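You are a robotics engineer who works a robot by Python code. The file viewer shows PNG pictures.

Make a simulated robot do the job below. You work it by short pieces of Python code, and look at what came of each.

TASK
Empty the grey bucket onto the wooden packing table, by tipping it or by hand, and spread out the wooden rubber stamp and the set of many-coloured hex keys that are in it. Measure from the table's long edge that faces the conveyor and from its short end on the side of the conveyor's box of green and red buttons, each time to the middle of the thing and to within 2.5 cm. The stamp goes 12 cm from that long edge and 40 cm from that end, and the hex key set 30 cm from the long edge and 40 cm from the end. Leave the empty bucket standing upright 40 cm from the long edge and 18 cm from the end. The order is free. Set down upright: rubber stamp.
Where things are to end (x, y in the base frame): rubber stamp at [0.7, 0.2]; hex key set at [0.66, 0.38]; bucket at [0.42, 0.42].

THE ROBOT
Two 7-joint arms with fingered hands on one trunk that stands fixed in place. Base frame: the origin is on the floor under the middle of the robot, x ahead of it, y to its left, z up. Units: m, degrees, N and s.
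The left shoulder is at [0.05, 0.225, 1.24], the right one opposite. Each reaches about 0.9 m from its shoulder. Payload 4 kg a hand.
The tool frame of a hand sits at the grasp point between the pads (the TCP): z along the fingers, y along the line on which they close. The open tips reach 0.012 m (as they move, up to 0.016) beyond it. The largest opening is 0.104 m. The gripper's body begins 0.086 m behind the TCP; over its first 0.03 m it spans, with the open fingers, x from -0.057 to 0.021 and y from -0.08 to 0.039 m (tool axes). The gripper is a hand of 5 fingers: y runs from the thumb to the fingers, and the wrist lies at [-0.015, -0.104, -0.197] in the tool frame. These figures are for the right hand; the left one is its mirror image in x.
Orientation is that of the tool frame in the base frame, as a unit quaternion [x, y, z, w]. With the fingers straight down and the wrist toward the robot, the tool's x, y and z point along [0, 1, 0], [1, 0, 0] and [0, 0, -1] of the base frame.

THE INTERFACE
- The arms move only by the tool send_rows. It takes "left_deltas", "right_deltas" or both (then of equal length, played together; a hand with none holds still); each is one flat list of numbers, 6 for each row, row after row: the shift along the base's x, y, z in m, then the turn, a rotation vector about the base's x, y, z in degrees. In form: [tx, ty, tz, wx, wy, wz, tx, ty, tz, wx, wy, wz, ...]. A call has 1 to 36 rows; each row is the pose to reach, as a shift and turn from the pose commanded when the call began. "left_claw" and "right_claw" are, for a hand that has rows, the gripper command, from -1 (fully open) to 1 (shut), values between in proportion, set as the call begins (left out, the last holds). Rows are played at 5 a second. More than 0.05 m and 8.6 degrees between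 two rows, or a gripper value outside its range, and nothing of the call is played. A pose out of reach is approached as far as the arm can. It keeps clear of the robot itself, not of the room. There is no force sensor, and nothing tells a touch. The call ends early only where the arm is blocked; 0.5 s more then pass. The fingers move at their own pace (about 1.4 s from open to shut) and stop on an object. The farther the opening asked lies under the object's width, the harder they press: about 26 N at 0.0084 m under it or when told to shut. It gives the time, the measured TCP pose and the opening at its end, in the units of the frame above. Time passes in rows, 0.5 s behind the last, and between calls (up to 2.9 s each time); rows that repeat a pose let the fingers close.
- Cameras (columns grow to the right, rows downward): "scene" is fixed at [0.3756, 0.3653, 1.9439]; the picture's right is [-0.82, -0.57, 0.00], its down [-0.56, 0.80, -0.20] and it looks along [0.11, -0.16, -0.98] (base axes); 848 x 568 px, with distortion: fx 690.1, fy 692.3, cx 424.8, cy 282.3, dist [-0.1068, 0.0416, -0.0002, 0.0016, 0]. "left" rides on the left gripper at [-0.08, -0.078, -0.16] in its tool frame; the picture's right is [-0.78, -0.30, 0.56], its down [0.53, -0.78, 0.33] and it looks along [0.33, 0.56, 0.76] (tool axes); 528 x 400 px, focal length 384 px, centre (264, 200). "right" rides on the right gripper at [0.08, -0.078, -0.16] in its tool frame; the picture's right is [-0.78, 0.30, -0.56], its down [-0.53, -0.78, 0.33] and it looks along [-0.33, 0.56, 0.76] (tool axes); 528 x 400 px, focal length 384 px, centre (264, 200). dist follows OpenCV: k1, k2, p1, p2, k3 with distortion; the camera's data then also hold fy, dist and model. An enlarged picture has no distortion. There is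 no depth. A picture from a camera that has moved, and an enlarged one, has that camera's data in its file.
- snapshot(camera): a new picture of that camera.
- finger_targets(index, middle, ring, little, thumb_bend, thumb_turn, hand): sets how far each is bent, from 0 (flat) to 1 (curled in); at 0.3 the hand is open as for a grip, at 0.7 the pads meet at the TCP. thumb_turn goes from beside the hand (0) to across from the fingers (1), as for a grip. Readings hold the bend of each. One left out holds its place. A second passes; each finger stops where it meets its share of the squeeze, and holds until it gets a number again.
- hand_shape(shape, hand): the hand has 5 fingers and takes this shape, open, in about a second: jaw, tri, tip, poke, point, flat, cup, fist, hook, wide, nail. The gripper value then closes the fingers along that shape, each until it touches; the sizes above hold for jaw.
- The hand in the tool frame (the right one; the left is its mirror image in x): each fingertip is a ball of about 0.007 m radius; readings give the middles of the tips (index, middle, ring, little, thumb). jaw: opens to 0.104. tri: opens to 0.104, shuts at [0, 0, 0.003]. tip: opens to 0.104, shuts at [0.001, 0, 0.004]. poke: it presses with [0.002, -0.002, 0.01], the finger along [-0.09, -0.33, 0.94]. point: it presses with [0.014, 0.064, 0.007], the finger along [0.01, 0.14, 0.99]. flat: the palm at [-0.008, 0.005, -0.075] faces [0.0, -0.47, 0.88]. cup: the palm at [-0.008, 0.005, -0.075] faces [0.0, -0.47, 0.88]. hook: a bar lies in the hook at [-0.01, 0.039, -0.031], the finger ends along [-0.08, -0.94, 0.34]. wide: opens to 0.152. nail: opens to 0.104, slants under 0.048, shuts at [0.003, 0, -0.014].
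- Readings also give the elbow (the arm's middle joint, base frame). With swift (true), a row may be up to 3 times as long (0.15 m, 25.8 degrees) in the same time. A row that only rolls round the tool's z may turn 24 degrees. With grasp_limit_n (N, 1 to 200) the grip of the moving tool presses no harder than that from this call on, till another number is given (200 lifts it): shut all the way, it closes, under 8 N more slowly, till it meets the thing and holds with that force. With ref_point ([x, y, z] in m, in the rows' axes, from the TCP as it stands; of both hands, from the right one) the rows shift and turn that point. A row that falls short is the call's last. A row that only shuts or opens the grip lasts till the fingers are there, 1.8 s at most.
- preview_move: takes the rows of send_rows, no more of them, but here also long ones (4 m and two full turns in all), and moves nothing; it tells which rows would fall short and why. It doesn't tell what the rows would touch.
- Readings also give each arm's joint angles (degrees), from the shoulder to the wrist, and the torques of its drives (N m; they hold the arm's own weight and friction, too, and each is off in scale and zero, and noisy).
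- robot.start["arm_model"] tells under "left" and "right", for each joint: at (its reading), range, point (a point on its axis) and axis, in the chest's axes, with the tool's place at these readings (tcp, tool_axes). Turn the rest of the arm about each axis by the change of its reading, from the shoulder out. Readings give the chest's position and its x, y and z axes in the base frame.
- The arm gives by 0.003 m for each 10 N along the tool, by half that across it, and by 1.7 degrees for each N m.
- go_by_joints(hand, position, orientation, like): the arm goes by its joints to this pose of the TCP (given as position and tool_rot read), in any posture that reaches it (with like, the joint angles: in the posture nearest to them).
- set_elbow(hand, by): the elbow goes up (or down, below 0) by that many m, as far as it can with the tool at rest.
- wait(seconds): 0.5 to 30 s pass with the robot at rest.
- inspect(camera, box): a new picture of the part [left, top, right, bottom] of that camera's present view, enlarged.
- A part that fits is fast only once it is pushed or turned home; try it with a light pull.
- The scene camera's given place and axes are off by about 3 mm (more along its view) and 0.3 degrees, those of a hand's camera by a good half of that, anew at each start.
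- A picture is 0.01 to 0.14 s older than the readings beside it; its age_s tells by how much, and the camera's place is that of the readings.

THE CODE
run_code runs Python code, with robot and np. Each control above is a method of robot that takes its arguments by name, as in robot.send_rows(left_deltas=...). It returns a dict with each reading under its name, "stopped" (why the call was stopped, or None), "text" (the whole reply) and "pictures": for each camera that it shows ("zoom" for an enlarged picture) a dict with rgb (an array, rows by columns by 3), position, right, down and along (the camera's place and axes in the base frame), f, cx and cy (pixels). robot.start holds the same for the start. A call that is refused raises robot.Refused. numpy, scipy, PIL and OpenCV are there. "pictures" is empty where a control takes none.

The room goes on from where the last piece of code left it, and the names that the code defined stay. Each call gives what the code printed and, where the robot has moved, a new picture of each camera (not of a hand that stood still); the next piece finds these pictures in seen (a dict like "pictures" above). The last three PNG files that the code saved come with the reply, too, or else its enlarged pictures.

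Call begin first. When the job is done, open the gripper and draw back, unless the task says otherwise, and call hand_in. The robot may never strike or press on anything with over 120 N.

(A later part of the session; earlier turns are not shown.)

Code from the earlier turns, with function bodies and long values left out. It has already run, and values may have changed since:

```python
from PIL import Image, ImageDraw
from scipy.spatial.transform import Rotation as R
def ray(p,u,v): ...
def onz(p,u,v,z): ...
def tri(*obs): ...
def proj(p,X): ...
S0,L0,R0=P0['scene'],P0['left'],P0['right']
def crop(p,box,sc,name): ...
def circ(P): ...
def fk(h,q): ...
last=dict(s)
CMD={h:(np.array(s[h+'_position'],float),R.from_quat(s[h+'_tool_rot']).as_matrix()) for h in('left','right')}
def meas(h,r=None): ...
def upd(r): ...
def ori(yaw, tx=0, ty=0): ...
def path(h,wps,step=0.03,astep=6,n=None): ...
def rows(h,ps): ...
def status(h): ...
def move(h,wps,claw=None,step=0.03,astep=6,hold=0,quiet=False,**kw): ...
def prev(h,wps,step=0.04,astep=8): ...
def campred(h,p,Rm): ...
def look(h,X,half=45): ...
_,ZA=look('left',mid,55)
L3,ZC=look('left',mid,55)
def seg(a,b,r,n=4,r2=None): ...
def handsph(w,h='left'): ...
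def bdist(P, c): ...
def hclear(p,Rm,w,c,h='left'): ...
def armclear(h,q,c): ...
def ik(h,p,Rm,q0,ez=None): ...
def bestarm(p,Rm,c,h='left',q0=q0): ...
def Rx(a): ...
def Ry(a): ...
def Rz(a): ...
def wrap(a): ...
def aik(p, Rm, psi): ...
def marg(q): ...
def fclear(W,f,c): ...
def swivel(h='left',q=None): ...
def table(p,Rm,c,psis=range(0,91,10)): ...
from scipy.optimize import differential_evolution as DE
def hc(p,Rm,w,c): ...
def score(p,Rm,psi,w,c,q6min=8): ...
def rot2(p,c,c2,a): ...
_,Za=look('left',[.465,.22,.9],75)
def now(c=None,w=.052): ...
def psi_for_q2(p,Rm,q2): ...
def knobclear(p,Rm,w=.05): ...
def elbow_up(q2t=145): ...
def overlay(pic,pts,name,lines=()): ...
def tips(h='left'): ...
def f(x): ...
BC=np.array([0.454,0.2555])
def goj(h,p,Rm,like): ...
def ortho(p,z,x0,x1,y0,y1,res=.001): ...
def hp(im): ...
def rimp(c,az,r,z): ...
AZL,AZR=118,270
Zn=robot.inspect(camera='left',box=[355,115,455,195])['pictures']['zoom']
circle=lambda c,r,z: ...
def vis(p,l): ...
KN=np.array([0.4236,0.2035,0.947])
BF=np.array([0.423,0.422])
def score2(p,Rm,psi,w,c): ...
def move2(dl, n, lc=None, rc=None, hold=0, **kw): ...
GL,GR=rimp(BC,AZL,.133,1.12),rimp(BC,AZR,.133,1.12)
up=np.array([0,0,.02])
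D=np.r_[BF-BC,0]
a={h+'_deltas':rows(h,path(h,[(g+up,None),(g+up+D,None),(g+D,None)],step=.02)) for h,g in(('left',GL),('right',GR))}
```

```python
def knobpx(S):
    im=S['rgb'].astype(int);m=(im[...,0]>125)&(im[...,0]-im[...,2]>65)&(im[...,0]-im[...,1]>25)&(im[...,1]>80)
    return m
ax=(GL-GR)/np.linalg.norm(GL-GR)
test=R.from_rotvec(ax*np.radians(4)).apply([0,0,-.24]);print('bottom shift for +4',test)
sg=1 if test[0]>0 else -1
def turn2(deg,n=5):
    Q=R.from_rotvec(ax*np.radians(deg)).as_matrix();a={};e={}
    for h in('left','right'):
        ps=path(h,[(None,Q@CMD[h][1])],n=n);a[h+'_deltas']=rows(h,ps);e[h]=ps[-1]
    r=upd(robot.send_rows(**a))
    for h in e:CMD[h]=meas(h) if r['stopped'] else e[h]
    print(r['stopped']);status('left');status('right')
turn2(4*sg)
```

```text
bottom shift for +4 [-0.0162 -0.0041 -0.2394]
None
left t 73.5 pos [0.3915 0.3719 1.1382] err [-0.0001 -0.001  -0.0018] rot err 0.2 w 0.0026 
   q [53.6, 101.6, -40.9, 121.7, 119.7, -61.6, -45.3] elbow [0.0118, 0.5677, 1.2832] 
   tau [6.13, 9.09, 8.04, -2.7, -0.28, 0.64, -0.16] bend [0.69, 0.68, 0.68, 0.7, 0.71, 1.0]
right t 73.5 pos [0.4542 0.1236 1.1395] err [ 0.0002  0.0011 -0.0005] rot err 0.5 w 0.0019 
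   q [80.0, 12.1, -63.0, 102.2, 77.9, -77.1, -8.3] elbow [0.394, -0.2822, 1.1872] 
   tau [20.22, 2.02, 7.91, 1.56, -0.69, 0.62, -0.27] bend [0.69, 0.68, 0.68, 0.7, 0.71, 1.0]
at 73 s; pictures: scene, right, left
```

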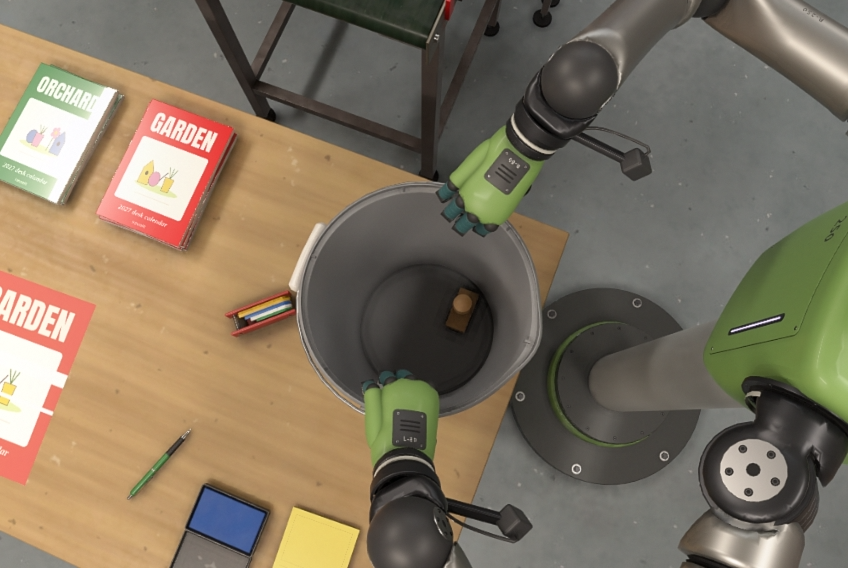

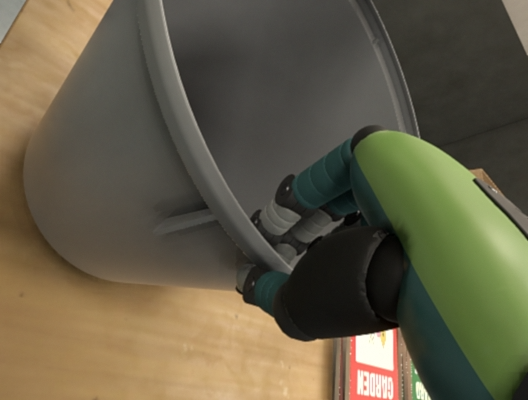

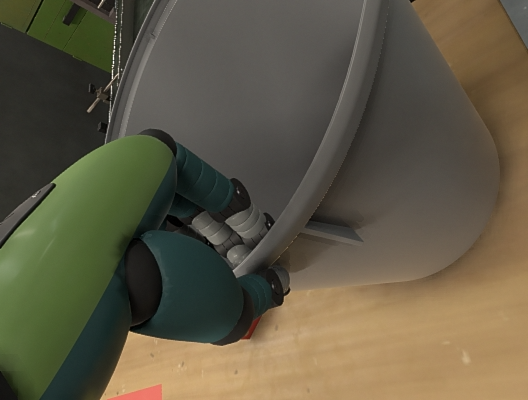

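```python
ts=(1-np.cos(np.linspace(0,np.pi,23)[1:]))/2
move2([(GL+up+D*t,GR+up+D*t) for t in ts],1,hold=2)
print(last['left_fingertips'],last['right_fingertips'])
```

```text
left t 78.3 pos [0.361  0.5373 1.1376] err [ 0.0004 -0.0021 -0.0024] rot err 0.3 w 0.0026 
   q [58.7, 110.4, -54.4, 99.2, 134.6, -72.2, -77.8] elbow [-0.035, 0.5608, 1.3093] 
   tau [4.05, 10.21, 9.14, -3.44, -0.19, 0.68, -0.1] bend [0.69, 0.68, 0.68, 0.7, 0.71, 1.0]
right t 78.3 pos [0.4236 0.2901 1.1397] err [ 0.0006  0.0011 -0.0003] rot err 0.5 w 0.0013 
   q [98.9, -9.4, -83.6, 81.3, 86.0, -58.0, 0.3] elbow [0.3877, -0.1496, 1.2909] 
   tau [19.2, 4.68, 7.74, -0.47, -0.56, 0.18, -0.21] bend [0.69, 0.69, 0.69, 0.7, 0.71, 1.0]
[[-0.0056, 0.0081, 0.0036], [0.0119, 0.0103, 0.0035], [0.028, 0.0113, -0.0001], [0.042, 0.008, -0.0124], [-0.0002, -0.005, 0.0024]] [[0.0057, 0.0082, 0.0039], [-0.0116, 0.0093, 0.0043], [-0.0264, 0.0091, -0.0006], [-0.043, 0.0103, -0.0124], [-0.0003, -0.0052, 0.0026]]
at 78 s; pictures: scene, right, left
```

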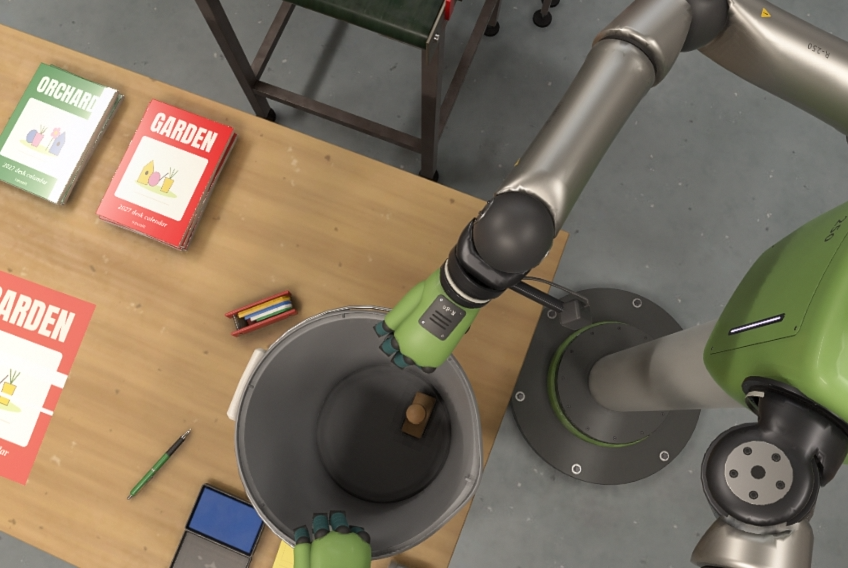

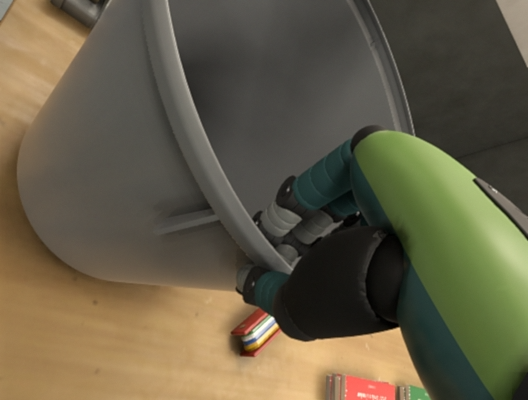

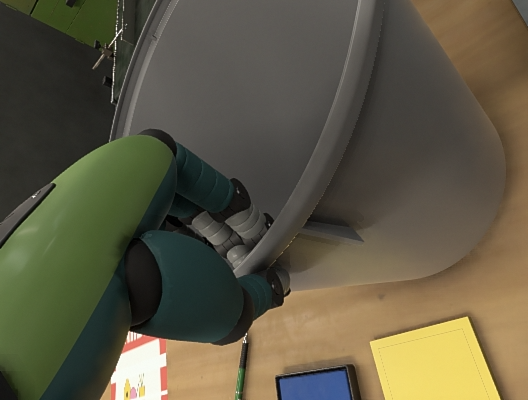

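```python
Sp=seen['scene'];OFF=np.array([-0.0088,-0.0008,0])
Zp=robot.inspect(camera='scene',box=[280,355,490,510])['pictures']['zoom']
b=onz(Sp,384,433.5,.903)+OFF;print(b,b[:2]-BF)
b0=onz(S0,420,328.5,.884)+OFF;print(b0)
```

```text
[0.4045 0.4162 0.903 ] [-0.0185 -0.0058]
[0.4522 0.2556 0.884 ]
at 78 s; pictures: 123_zoom.png
```

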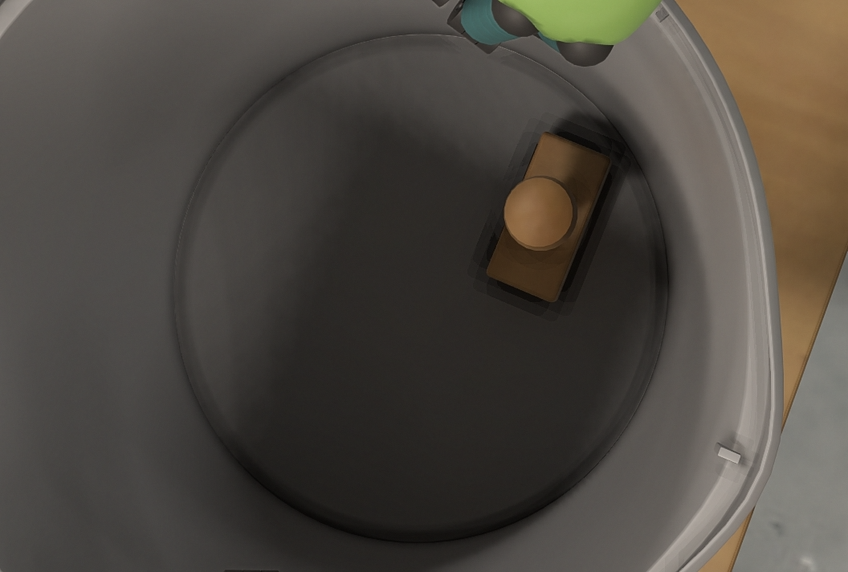

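```python
sh=np.array([.016,.005,0])
def both(d):return (GL+D+d,GR+D+d)
move2([both(up+sh),both(np.array([0,0,.012])+sh),both(np.array([0,0,.006])+sh/2),both(np.array([0,0,0.]))],4,hold=1)
Sq=robot.snapshot(camera='scene')['pictures']['scene']
```

```text
left t 82.2 pos [0.3612 0.5371 1.122 ] err [ 0.0006 -0.0023  0.002 ] rot err 1.0 w 0.0028 
   q [59.0, 111.0, -57.7, 100.4, 134.9, -68.7, -80.5] elbow [-0.0381, 0.5559, 1.3056] 
   tau [1.3, 8.81, 6.91, -3.56, -0.6, 0.18, 0.37] bend [0.7, 0.69, 0.69, 0.71, 0.71, 1.0]
right t 82.2 pos [0.423  0.2906 1.1216] err [0.     0.0016 0.0016] rot err 0.7 w 0.0016 
   q [100.4, -9.1, -88.2, 82.2, 87.3, -53.2, 1.4] elbow [0.3886, -0.1496, 1.3028] 
   tau [17.61, 5.64, 6.02, -1.11, -0.33, -0.86, -0.19] bend [0.7, 0.69, 0.7, 0.7, 0.7, 1.0]
at 82 s; pictures: scene, right, left
```

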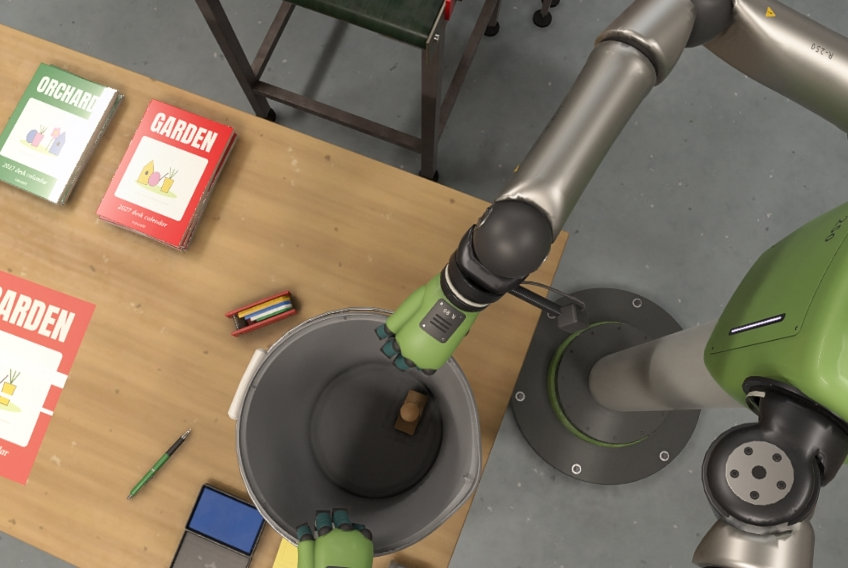

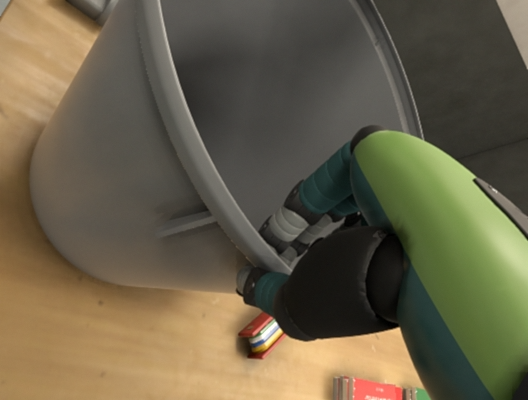

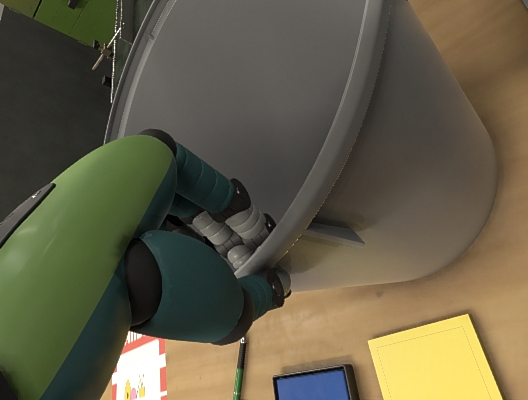

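```python
move2([both(np.array([0,0,0.001]))],1,lc=-0.1,rc=-0.1,hold=3)
move2([both(np.array([0,0,0.085]))],5)
move('right',[([0.45,0.10,1.25],ori(70,0,-5)),([0.45,-0.12,1.25],ori(30))],step=.04,astep=8)
```

```text
left t 84.5 pos [0.3614 0.5387 1.1207] err [ 0.0008 -0.0007 -0.0003] rot err 0.2 w 0.0566 
   q [58.5, 110.7, -57.3, 99.9, 134.6, -69.3, -79.6] elbow [-0.0378, 0.5574, 1.3054] 
   tau [3.45, 7.76, 8.51, -0.45, 0.62, 0.41, -0.11] bend [0.48, 0.48, 0.48, 0.48, 0.5, 1.0]
right t 84.5 pos [0.4239 0.2883 1.1207] err [ 0.0009 -0.0007 -0.0003] rot err 0.4 w 0.0562 
   q [100.5, -9.1, -88.3, 82.2, 87.4, -53.6, 1.5] elbow [0.3865, -0.1492, 1.3047] 
   tau [18.12, 2.63, 7.7, -0.46, -0.09, 1.22, -0.12] bend [0.48, 0.48, 0.48, 0.48, 0.49, 1.0]
left t 86.0 pos [0.3608 0.5391 1.2058] err [ 0.0002 -0.0003  0.0008] rot err 0.2 w 0.0566 
   q [58.2, 107.9, -41.8, 95.0, 132.6, -82.2, -70.7] elbow [-0.0258, 0.5625, 1.3049] 
   tau [3.49, 7.72, 7.7, -0.99, 0.49, 0.6, 0.04] bend [0.48, 0.48, 0.48, 0.48, 0.5, 1.0]
right t 86.0 pos [0.424  0.2878 1.2056] err [ 0.001  -0.0012  0.0006] rot err 0.4 w 0.0562 
   q [110.7, -9.5, -85.8, 77.1, 99.9, -56.5, -3.2] elbow [0.368, -0.1484, 1.3625] 
   tau [17.11, 4.6, 7.01, -1.01, -0.22, 1.25, -0.13] bend [0.48, 0.48, 0.48, 0.48, 0.49, 1.0]
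right t 88.9 pos [ 0.4485 -0.121   1.2488] err [-0.0015 -0.001  -0.0012] rot err 0.1 w 0.0562 
   q [124.2, 51.1, -91.1, 119.1, 97.1, -73.2, 42.2] elbow [0.2458, -0.4852, 1.3704] 
   tau [13.86, -2.9, 5.68, -2.02, -0.66, 0.87, -0.08] bend [0.48, 0.48, 0.48, 0.48, 0.49, 1.0]
at 89 s; pictures: scene, right, left
```

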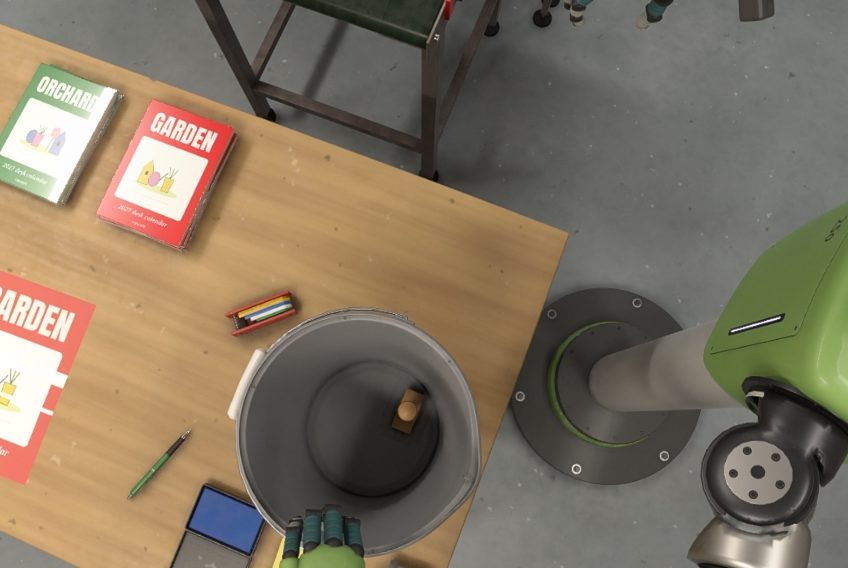

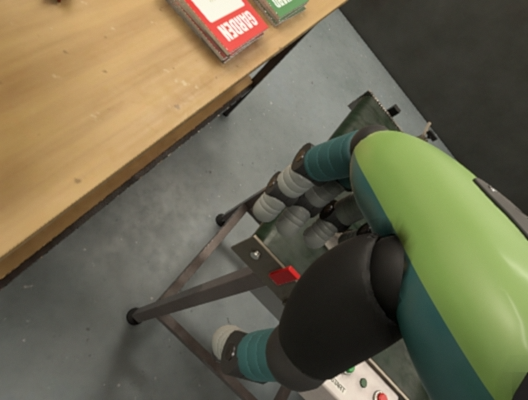

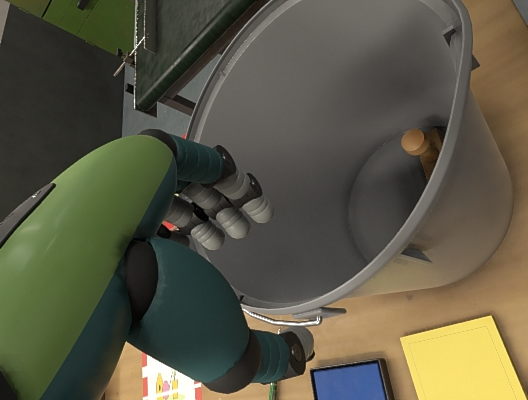

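```python
Lq,Sq=seen['left'],seen['scene']
Zq=robot.inspect(camera='scene',box=[270,350,480,505])['pictures']['zoom']
Zq2=robot.inspect(camera='left',box=[365,105,465,185])['pictures']['zoom']
```

```text
at 89 s; pictures: 131_zoom.png, 132_zoom.png
```

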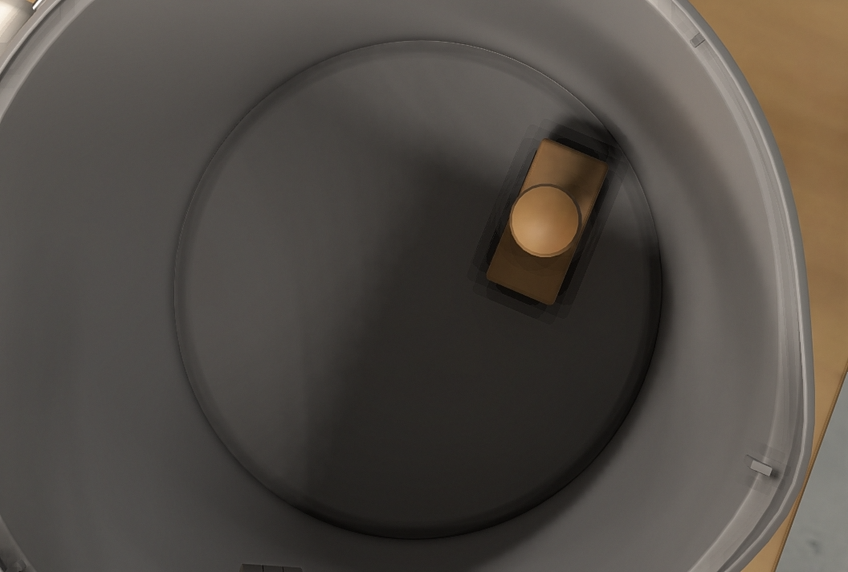

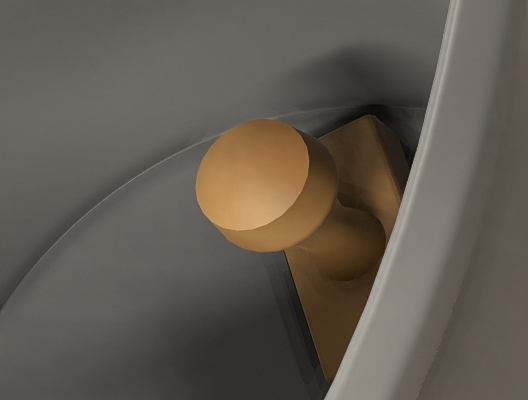

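```python
cb=circ([onz(Zq,u,v,.884) for u,v in((174,295),(230,130),(320,60),(420,40),(540,70),(640,180),(662,290),(620,432),(520,517),(415,540),(260,482))]);BN=cb[0]+OFF[:2];print(cb,BN)
k1=onz(Zq,545,221,.957)+OFF;k2=onz(Zq2,252,175,.957);print(k1,k2)
KN=np.r_[(k1[:2]+k2[:2])/2,.945]
overlay(Zq2,[k2],'o1.png',[circle(k2[:2],r_,z_) for r_,z_ in((.0133,.957),(.0147,.946),(.0095,.903))])
for txm in(5,10,15):
    o=DE(lambda x:-score2(KN,ori(*x[:3]),x[3],.045,BN)[0],[(-100,60),(-5,txm),(-25,10),(40,70)],seed=0,maxiter=25,popsize=10,polish=False)
    print(txm,o.x.round(),round(-o.fun,3),score2(KN,ori(*o.x[:3]),o.x[3],.045,BN)[1].round(),hclear(KN,ori(*o.x[:3]),.045,BN))
ST=np.array([.703,.202,.942])
for yaw in(-20,0,20,40,60):
    Rm=ori(yaw,10,-20);print(yaw,min(hclear(ST,Rm,.06,BN).values()));table(ST,Rm,BN,(40,50,60,75,90,110))
```

```text
(array([0.4324, 0.4217]), np.float64(0.10191070211166202), np.float64(0.0006837589572253888)) [0.4236 0.4209]
[0.3936 0.3691 0.957 ] [0.393 0.367 0.957]
5 [-56.   5. -18.  53.] 0.009 [-39. 113.   5. 103. 150. -46. -65.] {'fing': 0.009, 'thumb': 0.046, 'palm': 0.039, 'wrist': 0.027, 'cam': 0.015}
10 [-41.  10. -19.  47.] 0.015 [-34. 117.  -2. 107. 151. -37. -53.] {'fing': 0.015, 'thumb': 0.039, 'palm': 0.042, 'wrist': 0.03, 'cam': 0.016}
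15 [-27.  15. -19.  44.] 0.021 [-32. 120.  -6. 109. 149. -31. -38.] {'fing': 0.021, 'thumb': 0.034, 'palm': 0.047, 'wrist': 0.033, 'cam': 0.021}
-20 0.081
  psi 40 clear 0.021 [[100, 23, -144, 51, -12, 41, 154]]
  psi 50 clear 0.013 [[97, 26, -134, 51, 154, -42, -20], [97, 26, -134, 51, -26, 42, 160]]
  psi 60 clear 0.005 [[94, 29, -123, 51, 142, -45, -15], [94, 29, -123, 51, -38, 45, 165]]
  psi 75 clear -0.009 [[87, 31, -106, 51, 124, -50, -9]]
  psi 90 clear -0.024 [[80, 32, -89, 51, 108, -56, -5]]
  psi 110 clear -0.036 [[70, 30, -65, 51, 89, -64, -3]]
0 0.061
  psi 50 clear 0.011 [[102, 29, -136, 64, 133, -29, 18], [102, 29, -136, 64, -47, 29, -162]]
  psi 60 clear 0.002 [[97, 33, -125, 64, 119, -33, 24], [97, 33, -125, 64, -61, 33, -156]]
  psi 75 clear -0.012 [[89, 36, -107, 64, 103, -41, 29], [89, 36, -107, 64, -77, 41, -151]]
  psi 90 clear -0.028 [[79, 37, -89, 64, 89, -49, 30], [79, 37, -89, 64, -91, 49, -150]]
  psi 110 clear -0.035 [[67, 35, -64, 64, 74, -60, 28], [67, 35, -64, 64, -106, 60, -152]]
20 0.057
  psi 50 clear 0.014 [[105, 30, -137, 73, 98, -27, 70], [105, 30, -137, 73, -82, 27, -110]]
  psi 60 clear 0.005 [[99, 34, -126, 73, 89, -33, 71], [99, 34, -126, 73, -91, 33, -109]]
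  psi 75 clear -0.011 [[90, 38, -108, 73, 79, -42, 69], [90, 38, -108, 73, -101, 42, -111]]
  psi 90 clear -0.029 [[79, 39, -89, 73, 69, -51, 66], [79, 39, -89, 73, -111, 51, -114]]
  psi 110 clear -0.035 [[65, 36, -64, 73, 57, -62, 59], [65, 36, -64, 73, -123, 62, -121]]
40 0.072
  psi 50 clear 0.025 [[106, 28, -137, 78, 78, -37, 108], [106, 28, -137, 78, -102, 37, -72]]
  psi 60 clear 0.013 [[100, 32, -126, 78, 72, -43, 105], [100, 32, -126, 78, -108, 43, -75]]
  psi 75 clear -0.005 [[91, 36, -109, 78, 64, -52, 100], [91, 36, -109, 78, -116, 52, -80]]
  psi 90 clear -0.026 [[79, 38, -90, 78, 56, -61, 95], [79, 38, -90, 78, -124, 61, -85]]
  psi 110 clear -0.034 [[64, 35, -65, 78, 44, -71, 86], [64, 35, -65, 78, -136, 71, -94]]
60 0.1
  psi 40 clear 0.055 [[109, 19, -145, 78, 81, -44, 132], [109, 19, -145, 78, -99, 44, -48]]
  psi 50 clear 0.042 [[105, 24, -135, 78, 75, -50, 130], [105, 24, -135, 78, -105, 50, -50]]
  psi 60 clear 0.028 [[100, 28, -125, 78, 69, -56, 128], [100, 28, -125, 78, -111, 56, -52]]
  psi 75 clear 0.004 [[90, 32, -109, 78, 60, -65, 123], [90, 32, -109, 78, -120, 65, -57]]
  psi 90 clear -0.022 [[80, 34, -91, 78, 50, -73, 117], [80, 34, -91, 78, -130, 73, -63]]
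  psi 110 clear -0.036 [[66, 31, -67, 78, 37, -82, 108], [66, 31, -67, 78, -143, 82, -72]]
at 89 s; pictures: o1.png
```

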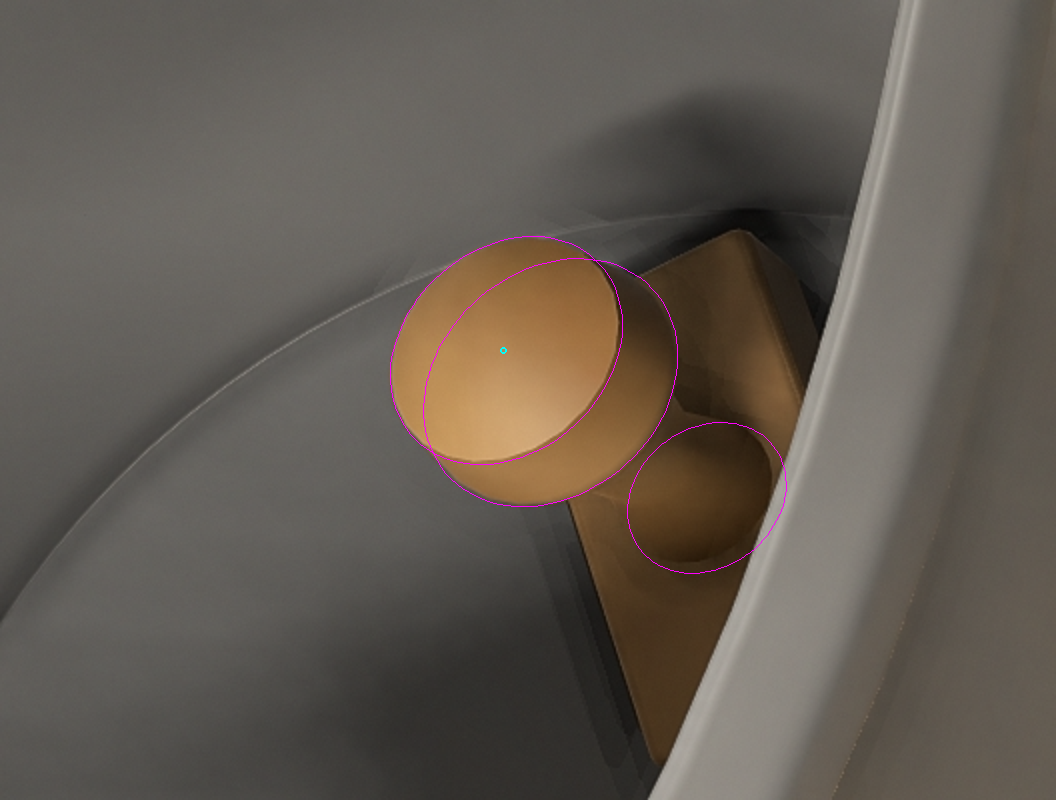

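```python
BC=BN.copy();RS=ori(-38,11,-19)
PS=KN-RS@np.array([.002,0,.003]);print(PS)
for z_ in(1.2,1.1,1.02,.98,PS[2]):
    p=np.r_[PS[:2],z_];print(z_,hclear(p,RS,.045,BC));table(p,RS,BC,range(35,76,10))
print('here');table(*CMD['left'],BC,range(50,111,10))
```

```text
[0.3931 0.3669 0.9484]
1.2 {'fing': 0.066, 'thumb': 0.084, 'palm': 0.134, 'wrist': 0.187, 'cam': 0.228}
  psi 35 clear 0.227 [[-4, 144, -16, 104, -1, 63, 125]]
  psi 45 clear 0.227 [[-2, 137, -11, 104, -11, 63, 134]]
  psi 55 clear 0.227 [[0, 129, -6, 104, 159, -66, -37], [0, 129, -6, 104, -21, 66, 143]]
  psi 65 clear 0.224 [[1, 122, 0, 104, 151, -69, -29], [1, 122, 0, 104, -29, 69, 151]]
  psi 75 clear 0.215 [[0, 114, 7, 104, 142, -73, -22], [0, 114, 7, 104, -38, 73, 158]]
1.1 {'fing': 0.033, 'thumb': 0.056, 'palm': 0.068, 'wrist': 0.107, 'cam': 0.136}
  psi 35 clear 0.134 [[-12, 138, -17, 109, -4, 49, 121]]
  psi 45 clear 0.134 [[-9, 130, -13, 109, -17, 51, 132]]
  psi 55 clear 0.134 [[-7, 122, -9, 109, 152, -54, -38], [-7, 122, -9, 109, -28, 54, 142]]
  psi 65 clear 0.133 [[-5, 114, -4, 109, 141, -59, -30], [-5, 114, -4, 109, -39, 59, 150]]
  psi 75 clear 0.126 [[-4, 107, 1, 109, 133, -64, -23], [-4, 107, 1, 109, -47, 64, 157]]
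1.02 {'fing': 0.024, 'thumb': 0.046, 'palm': 0.051, 'wrist': 0.062, 'cam': 0.062}
  psi 35 clear 0.069 [[-22, 132, -14, 110, -7, 40, 118]]
  psi 45 clear 0.069 [[-19, 124, -11, 110, 158, -42, -50], [-19, 124, -11, 110, -22, 42, 130]]
  psi 55 clear 0.067 [[-17, 116, -7, 110, 145, -46, -39], [-17, 116, -7, 110, -35, 46, 141]]
  psi 65 clear 0.062 [[-16, 108, -2, 110, 134, -51, -31], [-16, 108, -2, 110, -46, 51, 149]]
  psi 75 clear 0.054 [[-16, 100, 5, 110, 124, -58, -24], [-16, 100, 5, 110, -56, 58, 156]]
0.98 {'fing': 0.019, 'thumb': 0.042, 'palm': 0.046, 'wrist': 0.042, 'cam': 0.031}
  psi 35 clear 0.046 [[-29, 129, -12, 109, -8, 36, 116]]
  psi 45 clear 0.042 [[-26, 121, -8, 109, 155, -38, -51], [-26, 121, -8, 109, -25, 38, 129]]
  psi 55 clear 0.036 [[-25, 113, -3, 109, 141, -42, -40], [-25, 113, -3, 109, -39, 42, 140]]
  psi 65 clear 0.028 [[-25, 105, 3, 109, 130, -48, -31], [-25, 105, 3, 109, -50, 48, 149]]
  psi 75 clear 0.019 [[-31, 98, 16, 109, 121, -55, -25], [-31, 98, 16, 109, -59, 55, 155]]
0.9484355765177033 {'fing': 0.015, 'thumb': 0.038, 'palm': 0.043, 'wrist': 0.033, 'cam': 0.018}
  psi 35 clear 0.029 [[-35, 127, -9, 108, -9, 33, 114]]
  psi 45 clear 0.021 [[-33, 119, -4, 108, 154, -35, -52], [-33, 119, -4, 108, -26, 35, 128]]
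  psi 55 clear 0.013 [[-33, 111, 1, 108, 139, -40, -40], [-33, 111, 1, 108, -41, 40, 140]]
  psi 65 clear 0.003 [[-35, 103, 10, 108, 127, -46, -32], [-35, 103, 10, 108, -53, 46, 148]]
  psi 75 clear -0.008 [[-53, 96, 34, 108, 118, -53, -26], [-53, 96, 34, 108, -62, 53, 154]]
here
  psi 50 clear 0.239 [[18, 134, -39, 95, -8, 66, 78]]
  psi 60 clear 0.239 [[24, 128, -37, 95, -17, 68, 86]]
  psi 70 clear 0.239 [[31, 123, -35, 95, 153, -70, -87], [31, 123, -35, 95, -27, 70, 93]]
  psi 80 clear 0.239 [[40, 117, -36, 95, 145, -74, -80], [40, 117, -36, 95, -35, 74, 100]]
  psi 90 clear 0.239 [[51, 111, -39, 95, 137, -79, -74], [51, 111, -39, 95, -43, 79, 106]]
  psi 100 clear 0.234 [[66, 106, -46, 95, 130, -85, -69], [66, 106, -46, 95, -50, 85, 111]]
  psi 110 clear 0.224 [[91, 101, -64, 95, 123, -91, -64], [91, 101, -64, 95, -57, 91, 116]]
at 89 s; pictures: none, as the robot has not moved
```

```python
r=upd(robot.set_elbow(hand='left',by=0.08));status('left');now()
top=np.r_[PS[:2]+[.003,.005],1.2]
prev('left',[(top,RS),(PS,RS)])
move('left',[(top,RS)],claw=0.12,step=.025,astep=5,grasp_limit_n=10);now()
r=upd(robot.finger_targets(ring=.58,little=.68,hand='left'));print(last['left_fingertips'],last['left_gripper_width'])
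```

```text
left t 90.0 pos [0.3605 0.539  1.2055] err [-0.0001 -0.0004  0.0005] rot err 0.4 w 0.0566 
   q [34.4, 120.3, -35.1, 95.1, 149.8, -71.9, -83.8] elbow [-0.0293, 0.533, 1.3873] 
   tau [3.78, 11.65, 7.23, -2.71, 0.68, 0.44, -0.03] bend [0.48, 0.48, 0.48, 0.48, 0.5, 1.0]
   psi 73.9 forearm clear 0.240 {'fing': 0.058, 'thumb': 0.056, 'palm': 0.13, 'wrist': 0.179, 'cam': 0.21}
13 every row is in reach
left fingertips at the last pose, as now bent (base frame): [[0.415, 0.338, 0.94], [0.425, 0.351, 0.935], [0.436, 0.363, 0.933], [0.45, 0.374, 0.939], [0.366, 0.39, 0.952]]
left t 92.3 pos [0.3962 0.37   1.2015] err [ 0.0001 -0.0019  0.0015] rot err 0.2 w 0.046 
   q [-1.0, 116.4, 5.7, 102.5, 144.7, -72.7, -24.8] elbow [0.0721, 0.5366, 1.3945] 
   tau [8.71, 12.44, 7.69, -3.03, 0.58, 0.43, -0.15] bend [0.52, 0.53, 0.52, 0.53, 0.51, 1.0]
   psi 72.0 forearm clear 0.219 {'fing': 0.068, 'thumb': 0.088, 'palm': 0.135, 'wrist': 0.188, 'cam': 0.229}
[[-0.006, 0.0297, 0.0031], [0.0107, 0.0296, 0.0036], [0.0267, 0.0243, -0.0002], [0.0455, 0.0187, -0.0129], [0.0, -0.031, 0.0036]] 0.0463
at 93 s; pictures: scene, left
```

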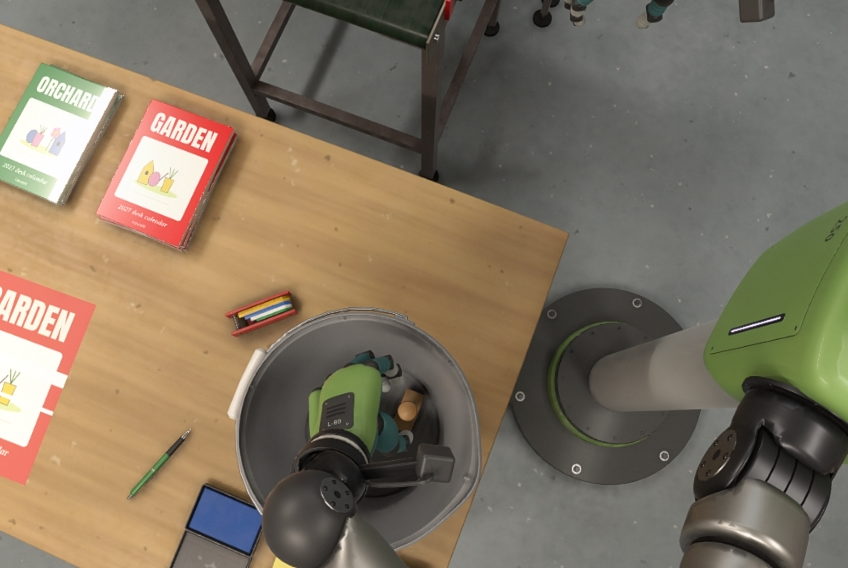

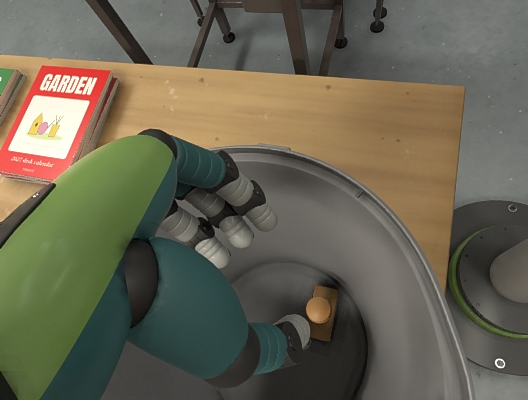

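```python
Lr=seen['left']
c=onz(Lr,464,86,.881);a=onz(Lr,0,55,.881);b=onz(Lr,446,285,.881)
e1=(a-c)/np.linalg.norm(a-c);e2=(b-c)/np.linalg.norm(b-c);print(c,e1,e2)
e2p=np.array([-e1[1],e1[0],0]);print([c+e1*E+e2p*L for L,E in((.12,.40),(.30,.40),(.40,.18))])
print('knob',onz(Lr,317.5,310,.957))
def elbow_to(psi):
    p,Rm=CMD['left'];q=aik(p,Rm,psi)[0][2]
    dz=fk('left',q)[2][3][2]-fk('left',last['left_joint angles'])[2][3][2]
    if dz>0.003:r=upd(robot.set_elbow(hand='left',by=float(dz)))
    status('left');now(w=.045)
move('left',[(np.r_[PS[:2]+[.002,.004],1.09],RS)],step=.025,quiet=True);elbow_to(55)
move('left',[(np.r_[PS[:2]+[.002,.003],1.03],RS)],step=.025,quiet=True);now(w=.045);elbow_to(46)
move('left',[(np.r_[PS[:2],0.99],RS)],step=.025,quiet=True);now(w=.045);elbow_to(44)
Ls,Zs=look('left',[.393,.368,.96],70)
```

```text
[ 0.347  -0.0067  0.881 ] [0.9717 0.2361 0.    ] [-0.2445  0.9696  0.    ]
[array([0.7074, 0.2043, 0.881 ]), array([0.6649, 0.3792, 0.881 ]), array([0.4275, 0.4244, 0.881 ])]
knob [0.3947 0.3707 0.957 ]
left t 96.0 pos [0.3929 0.3702 1.091 ] err [-0.0022 -0.0007  0.001 ] rot err 0.3 w 0.0464 
   q [-7.6, 121.2, -8.6, 108.7, 150.5, -53.3, -38.5] elbow [0.0935, 0.5249, 1.4154] 
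   tau [9.56, 11.45, 6.22, -2.55, 0.38, 0.25, 0.02] bend [0.52, 0.53, 0.57, 0.68, 0.54, 1.0]
   psi 55.5 forearm clear 0.125 {'fing': 0.035, 'thumb': 0.056, 'palm': 0.068, 'wrist': 0.098, 'cam': 0.127}
   psi 59.9 forearm clear 0.073 {'fing': 0.026, 'thumb': 0.05, 'palm': 0.054, 'wrist': 0.066, 'cam': 0.071}
left t 97.9 pos [0.3947 0.3699 1.0313] err [-0.0004 -0.      0.0013] rot err 0.1 w 0.0464 
   q [-17.6, 123.8, -10.6, 109.3, 156.8, -43.6, -48.4] elbow [0.1249, 0.5194, 1.4186] 
   tau [10.42, 10.14, 5.69, -2.71, 0.41, 0.14, -0.05] bend [0.52, 0.53, 0.57, 0.68, 0.54, 1.0]
   psi 46.3 forearm clear 0.075 {'fing': 0.028, 'thumb': 0.05, 'palm': 0.055, 'wrist': 0.067, 'cam': 0.073}
   psi 50.4 forearm clear 0.046 {'fing': 0.021, 'thumb': 0.042, 'palm': 0.048, 'wrist': 0.045, 'cam': 0.037}
left t 99.4 pos [0.3924 0.3678 0.9898] err [-0.0007  0.0009 -0.0002] rot err 0.1 w 0.0464 
   q [-24.3, 121.2, -8.3, 109.3, 154.6, -38.9, -49.4] elbow [0.1421, 0.5277, 1.3935] 
   tau [9.52, 10.14, 5.76, -1.31, 0.43, 0.15, -0.02] bend [0.52, 0.53, 0.57, 0.68, 0.54, 1.0]
   psi 45.9 forearm clear 0.048 {'fing': 0.021, 'thumb': 0.043, 'palm': 0.048, 'wrist': 0.046, 'cam': 0.038}
at 99 s; pictures: scene, left, 145_zoom.png
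```

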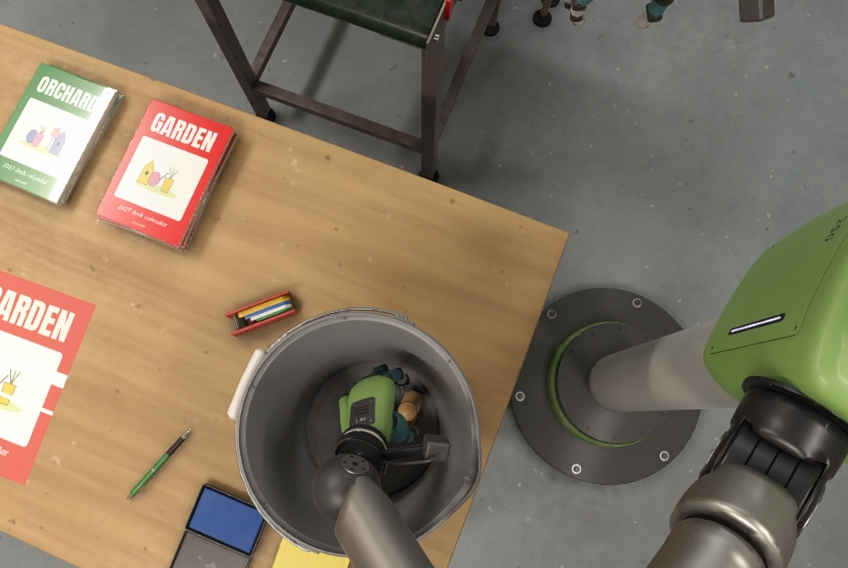

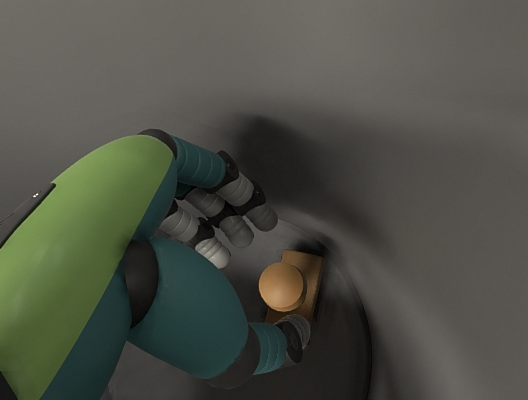

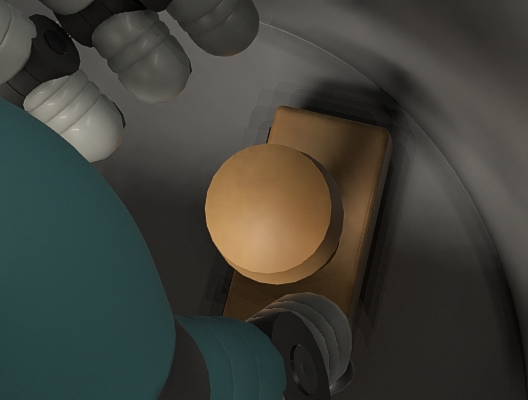

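```python
k=onz(Zs,268,208.5,.957);print(k,'diam',np.linalg.norm(k-Zs['position'])*127/Zs['f'],tri((Zs,268,208.5),(Zq2,252,175),(Lr,317.5,310)))
KN=np.r_[k[:2],.944]
PS=KN-RS@np.array([.002,0,.003]);print(PS,CMD['left'][0],meas('left')[0])
move('left',[(np.r_[PS[:2],0.966],RS)],step=.03,quiet=True);now(w=.045);elbow_to(43)
move('left',[(PS,RS)],step=.03);now(w=.045)
print(tips()-KN)
Lt,Zt=look('left',KN,70)
```

```text
[0.3924 0.369  0.957 ] diam 0.026336543419711114 (array([0.3925, 0.3696, 0.9604]), [0.0009, 0.0014, 0.0022])
[0.3923 0.368  0.9474] [0.3931 0.3669 0.99  ] [0.3924 0.3678 0.9898]
   psi 47.8 forearm clear 0.029 {'fing': 0.019, 'thumb': 0.041, 'palm': 0.046, 'wrist': 0.035, 'cam': 0.024}
left t 100.6 pos [0.3932 0.3689 0.9642] err [ 0.0009  0.0009 -0.0018] rot err 0.2 w 0.0464 
   q [-29.5, 121.2, -7.1, 108.3, 156.8, -36.1, -53.1] elbow [0.153, 0.5242, 1.3854] 
   tau [9.93, 10.78, 5.51, -1.37, 0.38, 0.17, -0.02] bend [0.52, 0.53, 0.57, 0.68, 0.54, 1.0]
   psi 43.6 forearm clear 0.033 {'fing': 0.019, 'thumb': 0.041, 'palm': 0.046, 'wrist': 0.036, 'cam': 0.024}
left t 101.2 pos [0.3926 0.3686 0.9471] err [ 0.0003  0.0006 -0.0003] rot err 0.1 w 0.0464 
   q [-33.1, 118.6, -4.2, 107.5, 153.0, -35.2, -51.2] elbow [0.1597, 0.5314, 1.3678] 
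   tau [11.1, 9.35, 5.54, -0.92, 0.27, 0.23, -0.01] bend [0.52, 0.53, 0.57, 0.68, 0.54, 1.0]
   psi 45.3 forearm clear 0.020 {'fing': 0.017, 'thumb': 0.038, 'palm': 0.044, 'wrist': 0.031, 'cam': 0.018}
[[ 0.0175 -0.0247 -0.0032]
 [ 0.0269 -0.0122 -0.0091]
 [ 0.0336  0.0037 -0.0098]
 [ 0.0387  0.0252 -0.0021]
 [-0.0239  0.0193  0.0054]]
at 101 s; pictures: scene, left, 151_zoom.png
```

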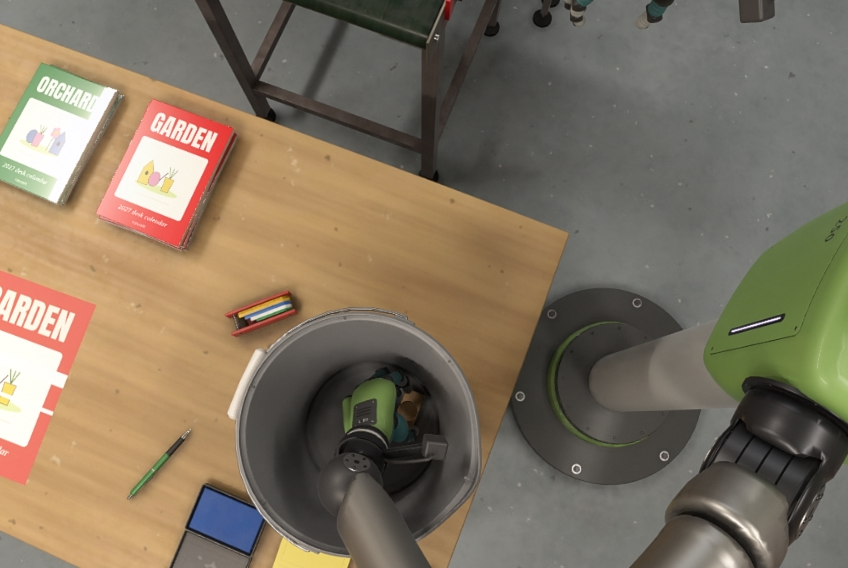

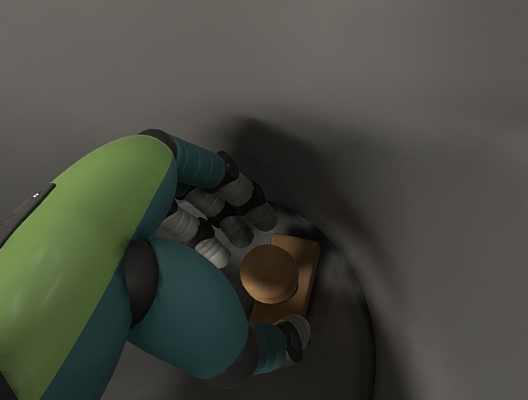

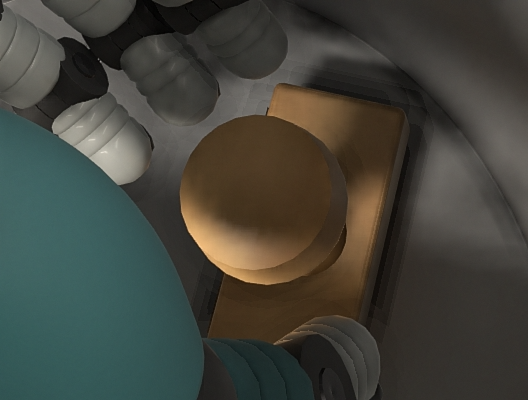

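```python
PS[2]+=0.0015
move('left',[(PS,RS)],quiet=True)
r=upd(robot.finger_targets(index=.72,middle=.72,thumb_bend=.72,hand='left'));status('left');print(last['left_fingertips'])
r=upd(robot.wait(seconds=.6));print(last['left_fingertips'],last['left_gripper_width'])
Lu,Zu=look('left',KN,70)
move('left',[(PS+[0.002,0.004,.03],RS)],step=.008);print(last['left_fingertips'])
Lv,Zv=look('left',KN+[0.002,.004,.03],70)
```

```text
left t 103.0 pos [0.393  0.367  0.9496] err [ 0.0007 -0.001   0.0007] rot err 0.1 w 0.0196 
   q [-32.5, 117.6, -3.7, 107.6, 150.9, -35.9, -49.4] elbow [0.1517, 0.5346, 1.3661] 
   tau [11.4, 10.61, 5.57, -1.53, 0.39, 0.07, -0.05] bend [0.58, 0.58, 0.57, 0.68, 0.67, 1.0]
[[-0.0077, 0.0211, 0.005], [0.0119, 0.0213, 0.0056], [0.0267, 0.0243, -0.0002], [0.0432, 0.0126, -0.012], [-0.0022, -0.0133, 0.0031]]
[[-0.0084, 0.0188, 0.0048], [0.0121, 0.0235, 0.0069], [0.0267, 0.0243, -0.0002], [0.0432, 0.0126, -0.012], [0.0005, -0.0086, 0.0027]] 0.013
left t 104.8 pos [0.3936 0.3719 0.978 ] err [-0.0007 -0.0001 -0.0009] rot err 0.1 w 0.012 
   q [-25.3, 114.4, -4.0, 107.9, 144.0, -41.8, -42.3] elbow [0.128, 0.5455, 1.3623] 
   tau [9.33, 11.16, 6.94, -1.53, 0.56, 0.23, -0.12] bend [0.6, 0.55, 0.57, 0.68, 0.72, 1.0]
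[[-0.008, 0.0181, 0.0055], [0.0108, 0.0238, 0.0071], [0.0267, 0.0243, -0.0002], [0.0432, 0.0126, -0.012], [0.0023, -0.0071, 0.0027]]
at 105 s; pictures: scene, left, 157_zoom.png, 160_zoom.png
```

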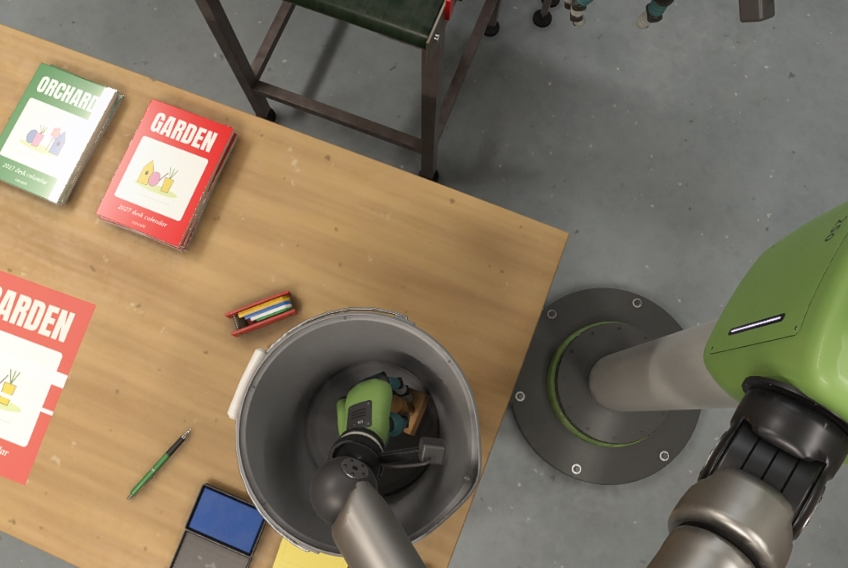

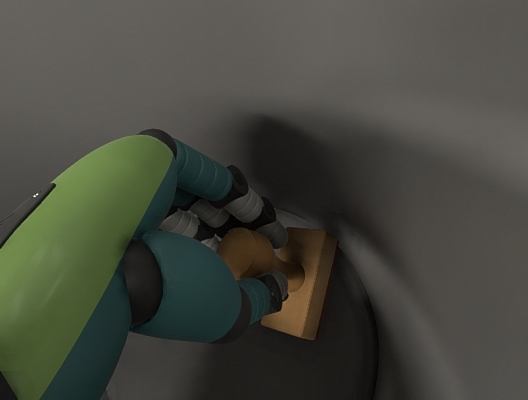

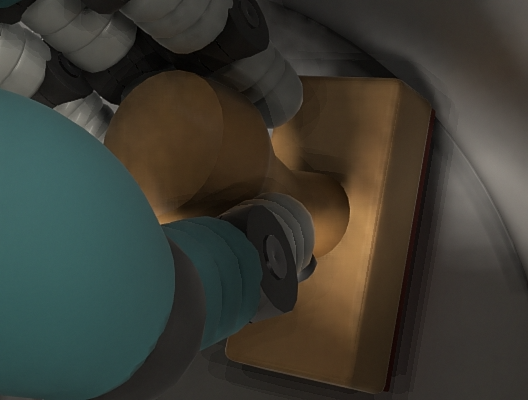

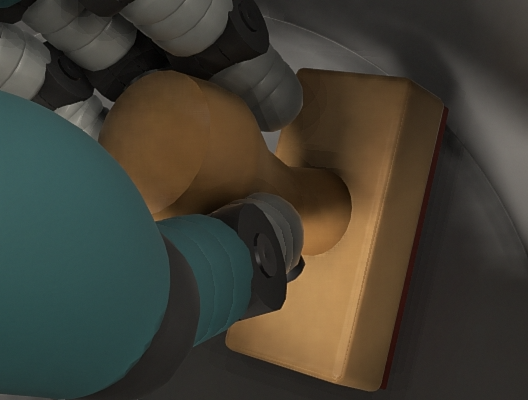

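```python
r=upd(robot.finger_targets(thumb_bend=.82,hand='left'));print(last['left_fingertips'],last['left_bend'])
r=upd(robot.wait(seconds=1.5));print(last['left_fingertips'],last['left_gripper_width'],last['left_bend'])
Lv,Zv=look('left',KN+[0.002,.004,.02],80)
Image.fromarray(np.clip((Zv['rgb']/255.)**.7*255*1.1,0,255).astype(np.uint8)).resize((1056,800),Image.BICUBIC).save('o1.png')
```

```text
[[-0.008, 0.0181, 0.0055], [0.0109, 0.0239, 0.0067], [0.0267, 0.0243, -0.0002], [0.0432, 0.0126, -0.012], [0.0005, -0.0021, 0.0008]] [0.6, 0.55, 0.57, 0.68, 0.74, 1.0]
[[-0.008, 0.0181, 0.0055], [0.0109, 0.0239, 0.0067], [0.0267, 0.0243, -0.0002], [0.0432, 0.0126, -0.012], [0.0005, -0.0021, 0.0008]] 0.0071 [0.6, 0.55, 0.57, 0.68, 0.74, 1.0]
at 107 s; pictures: scene, left, o1.png
```

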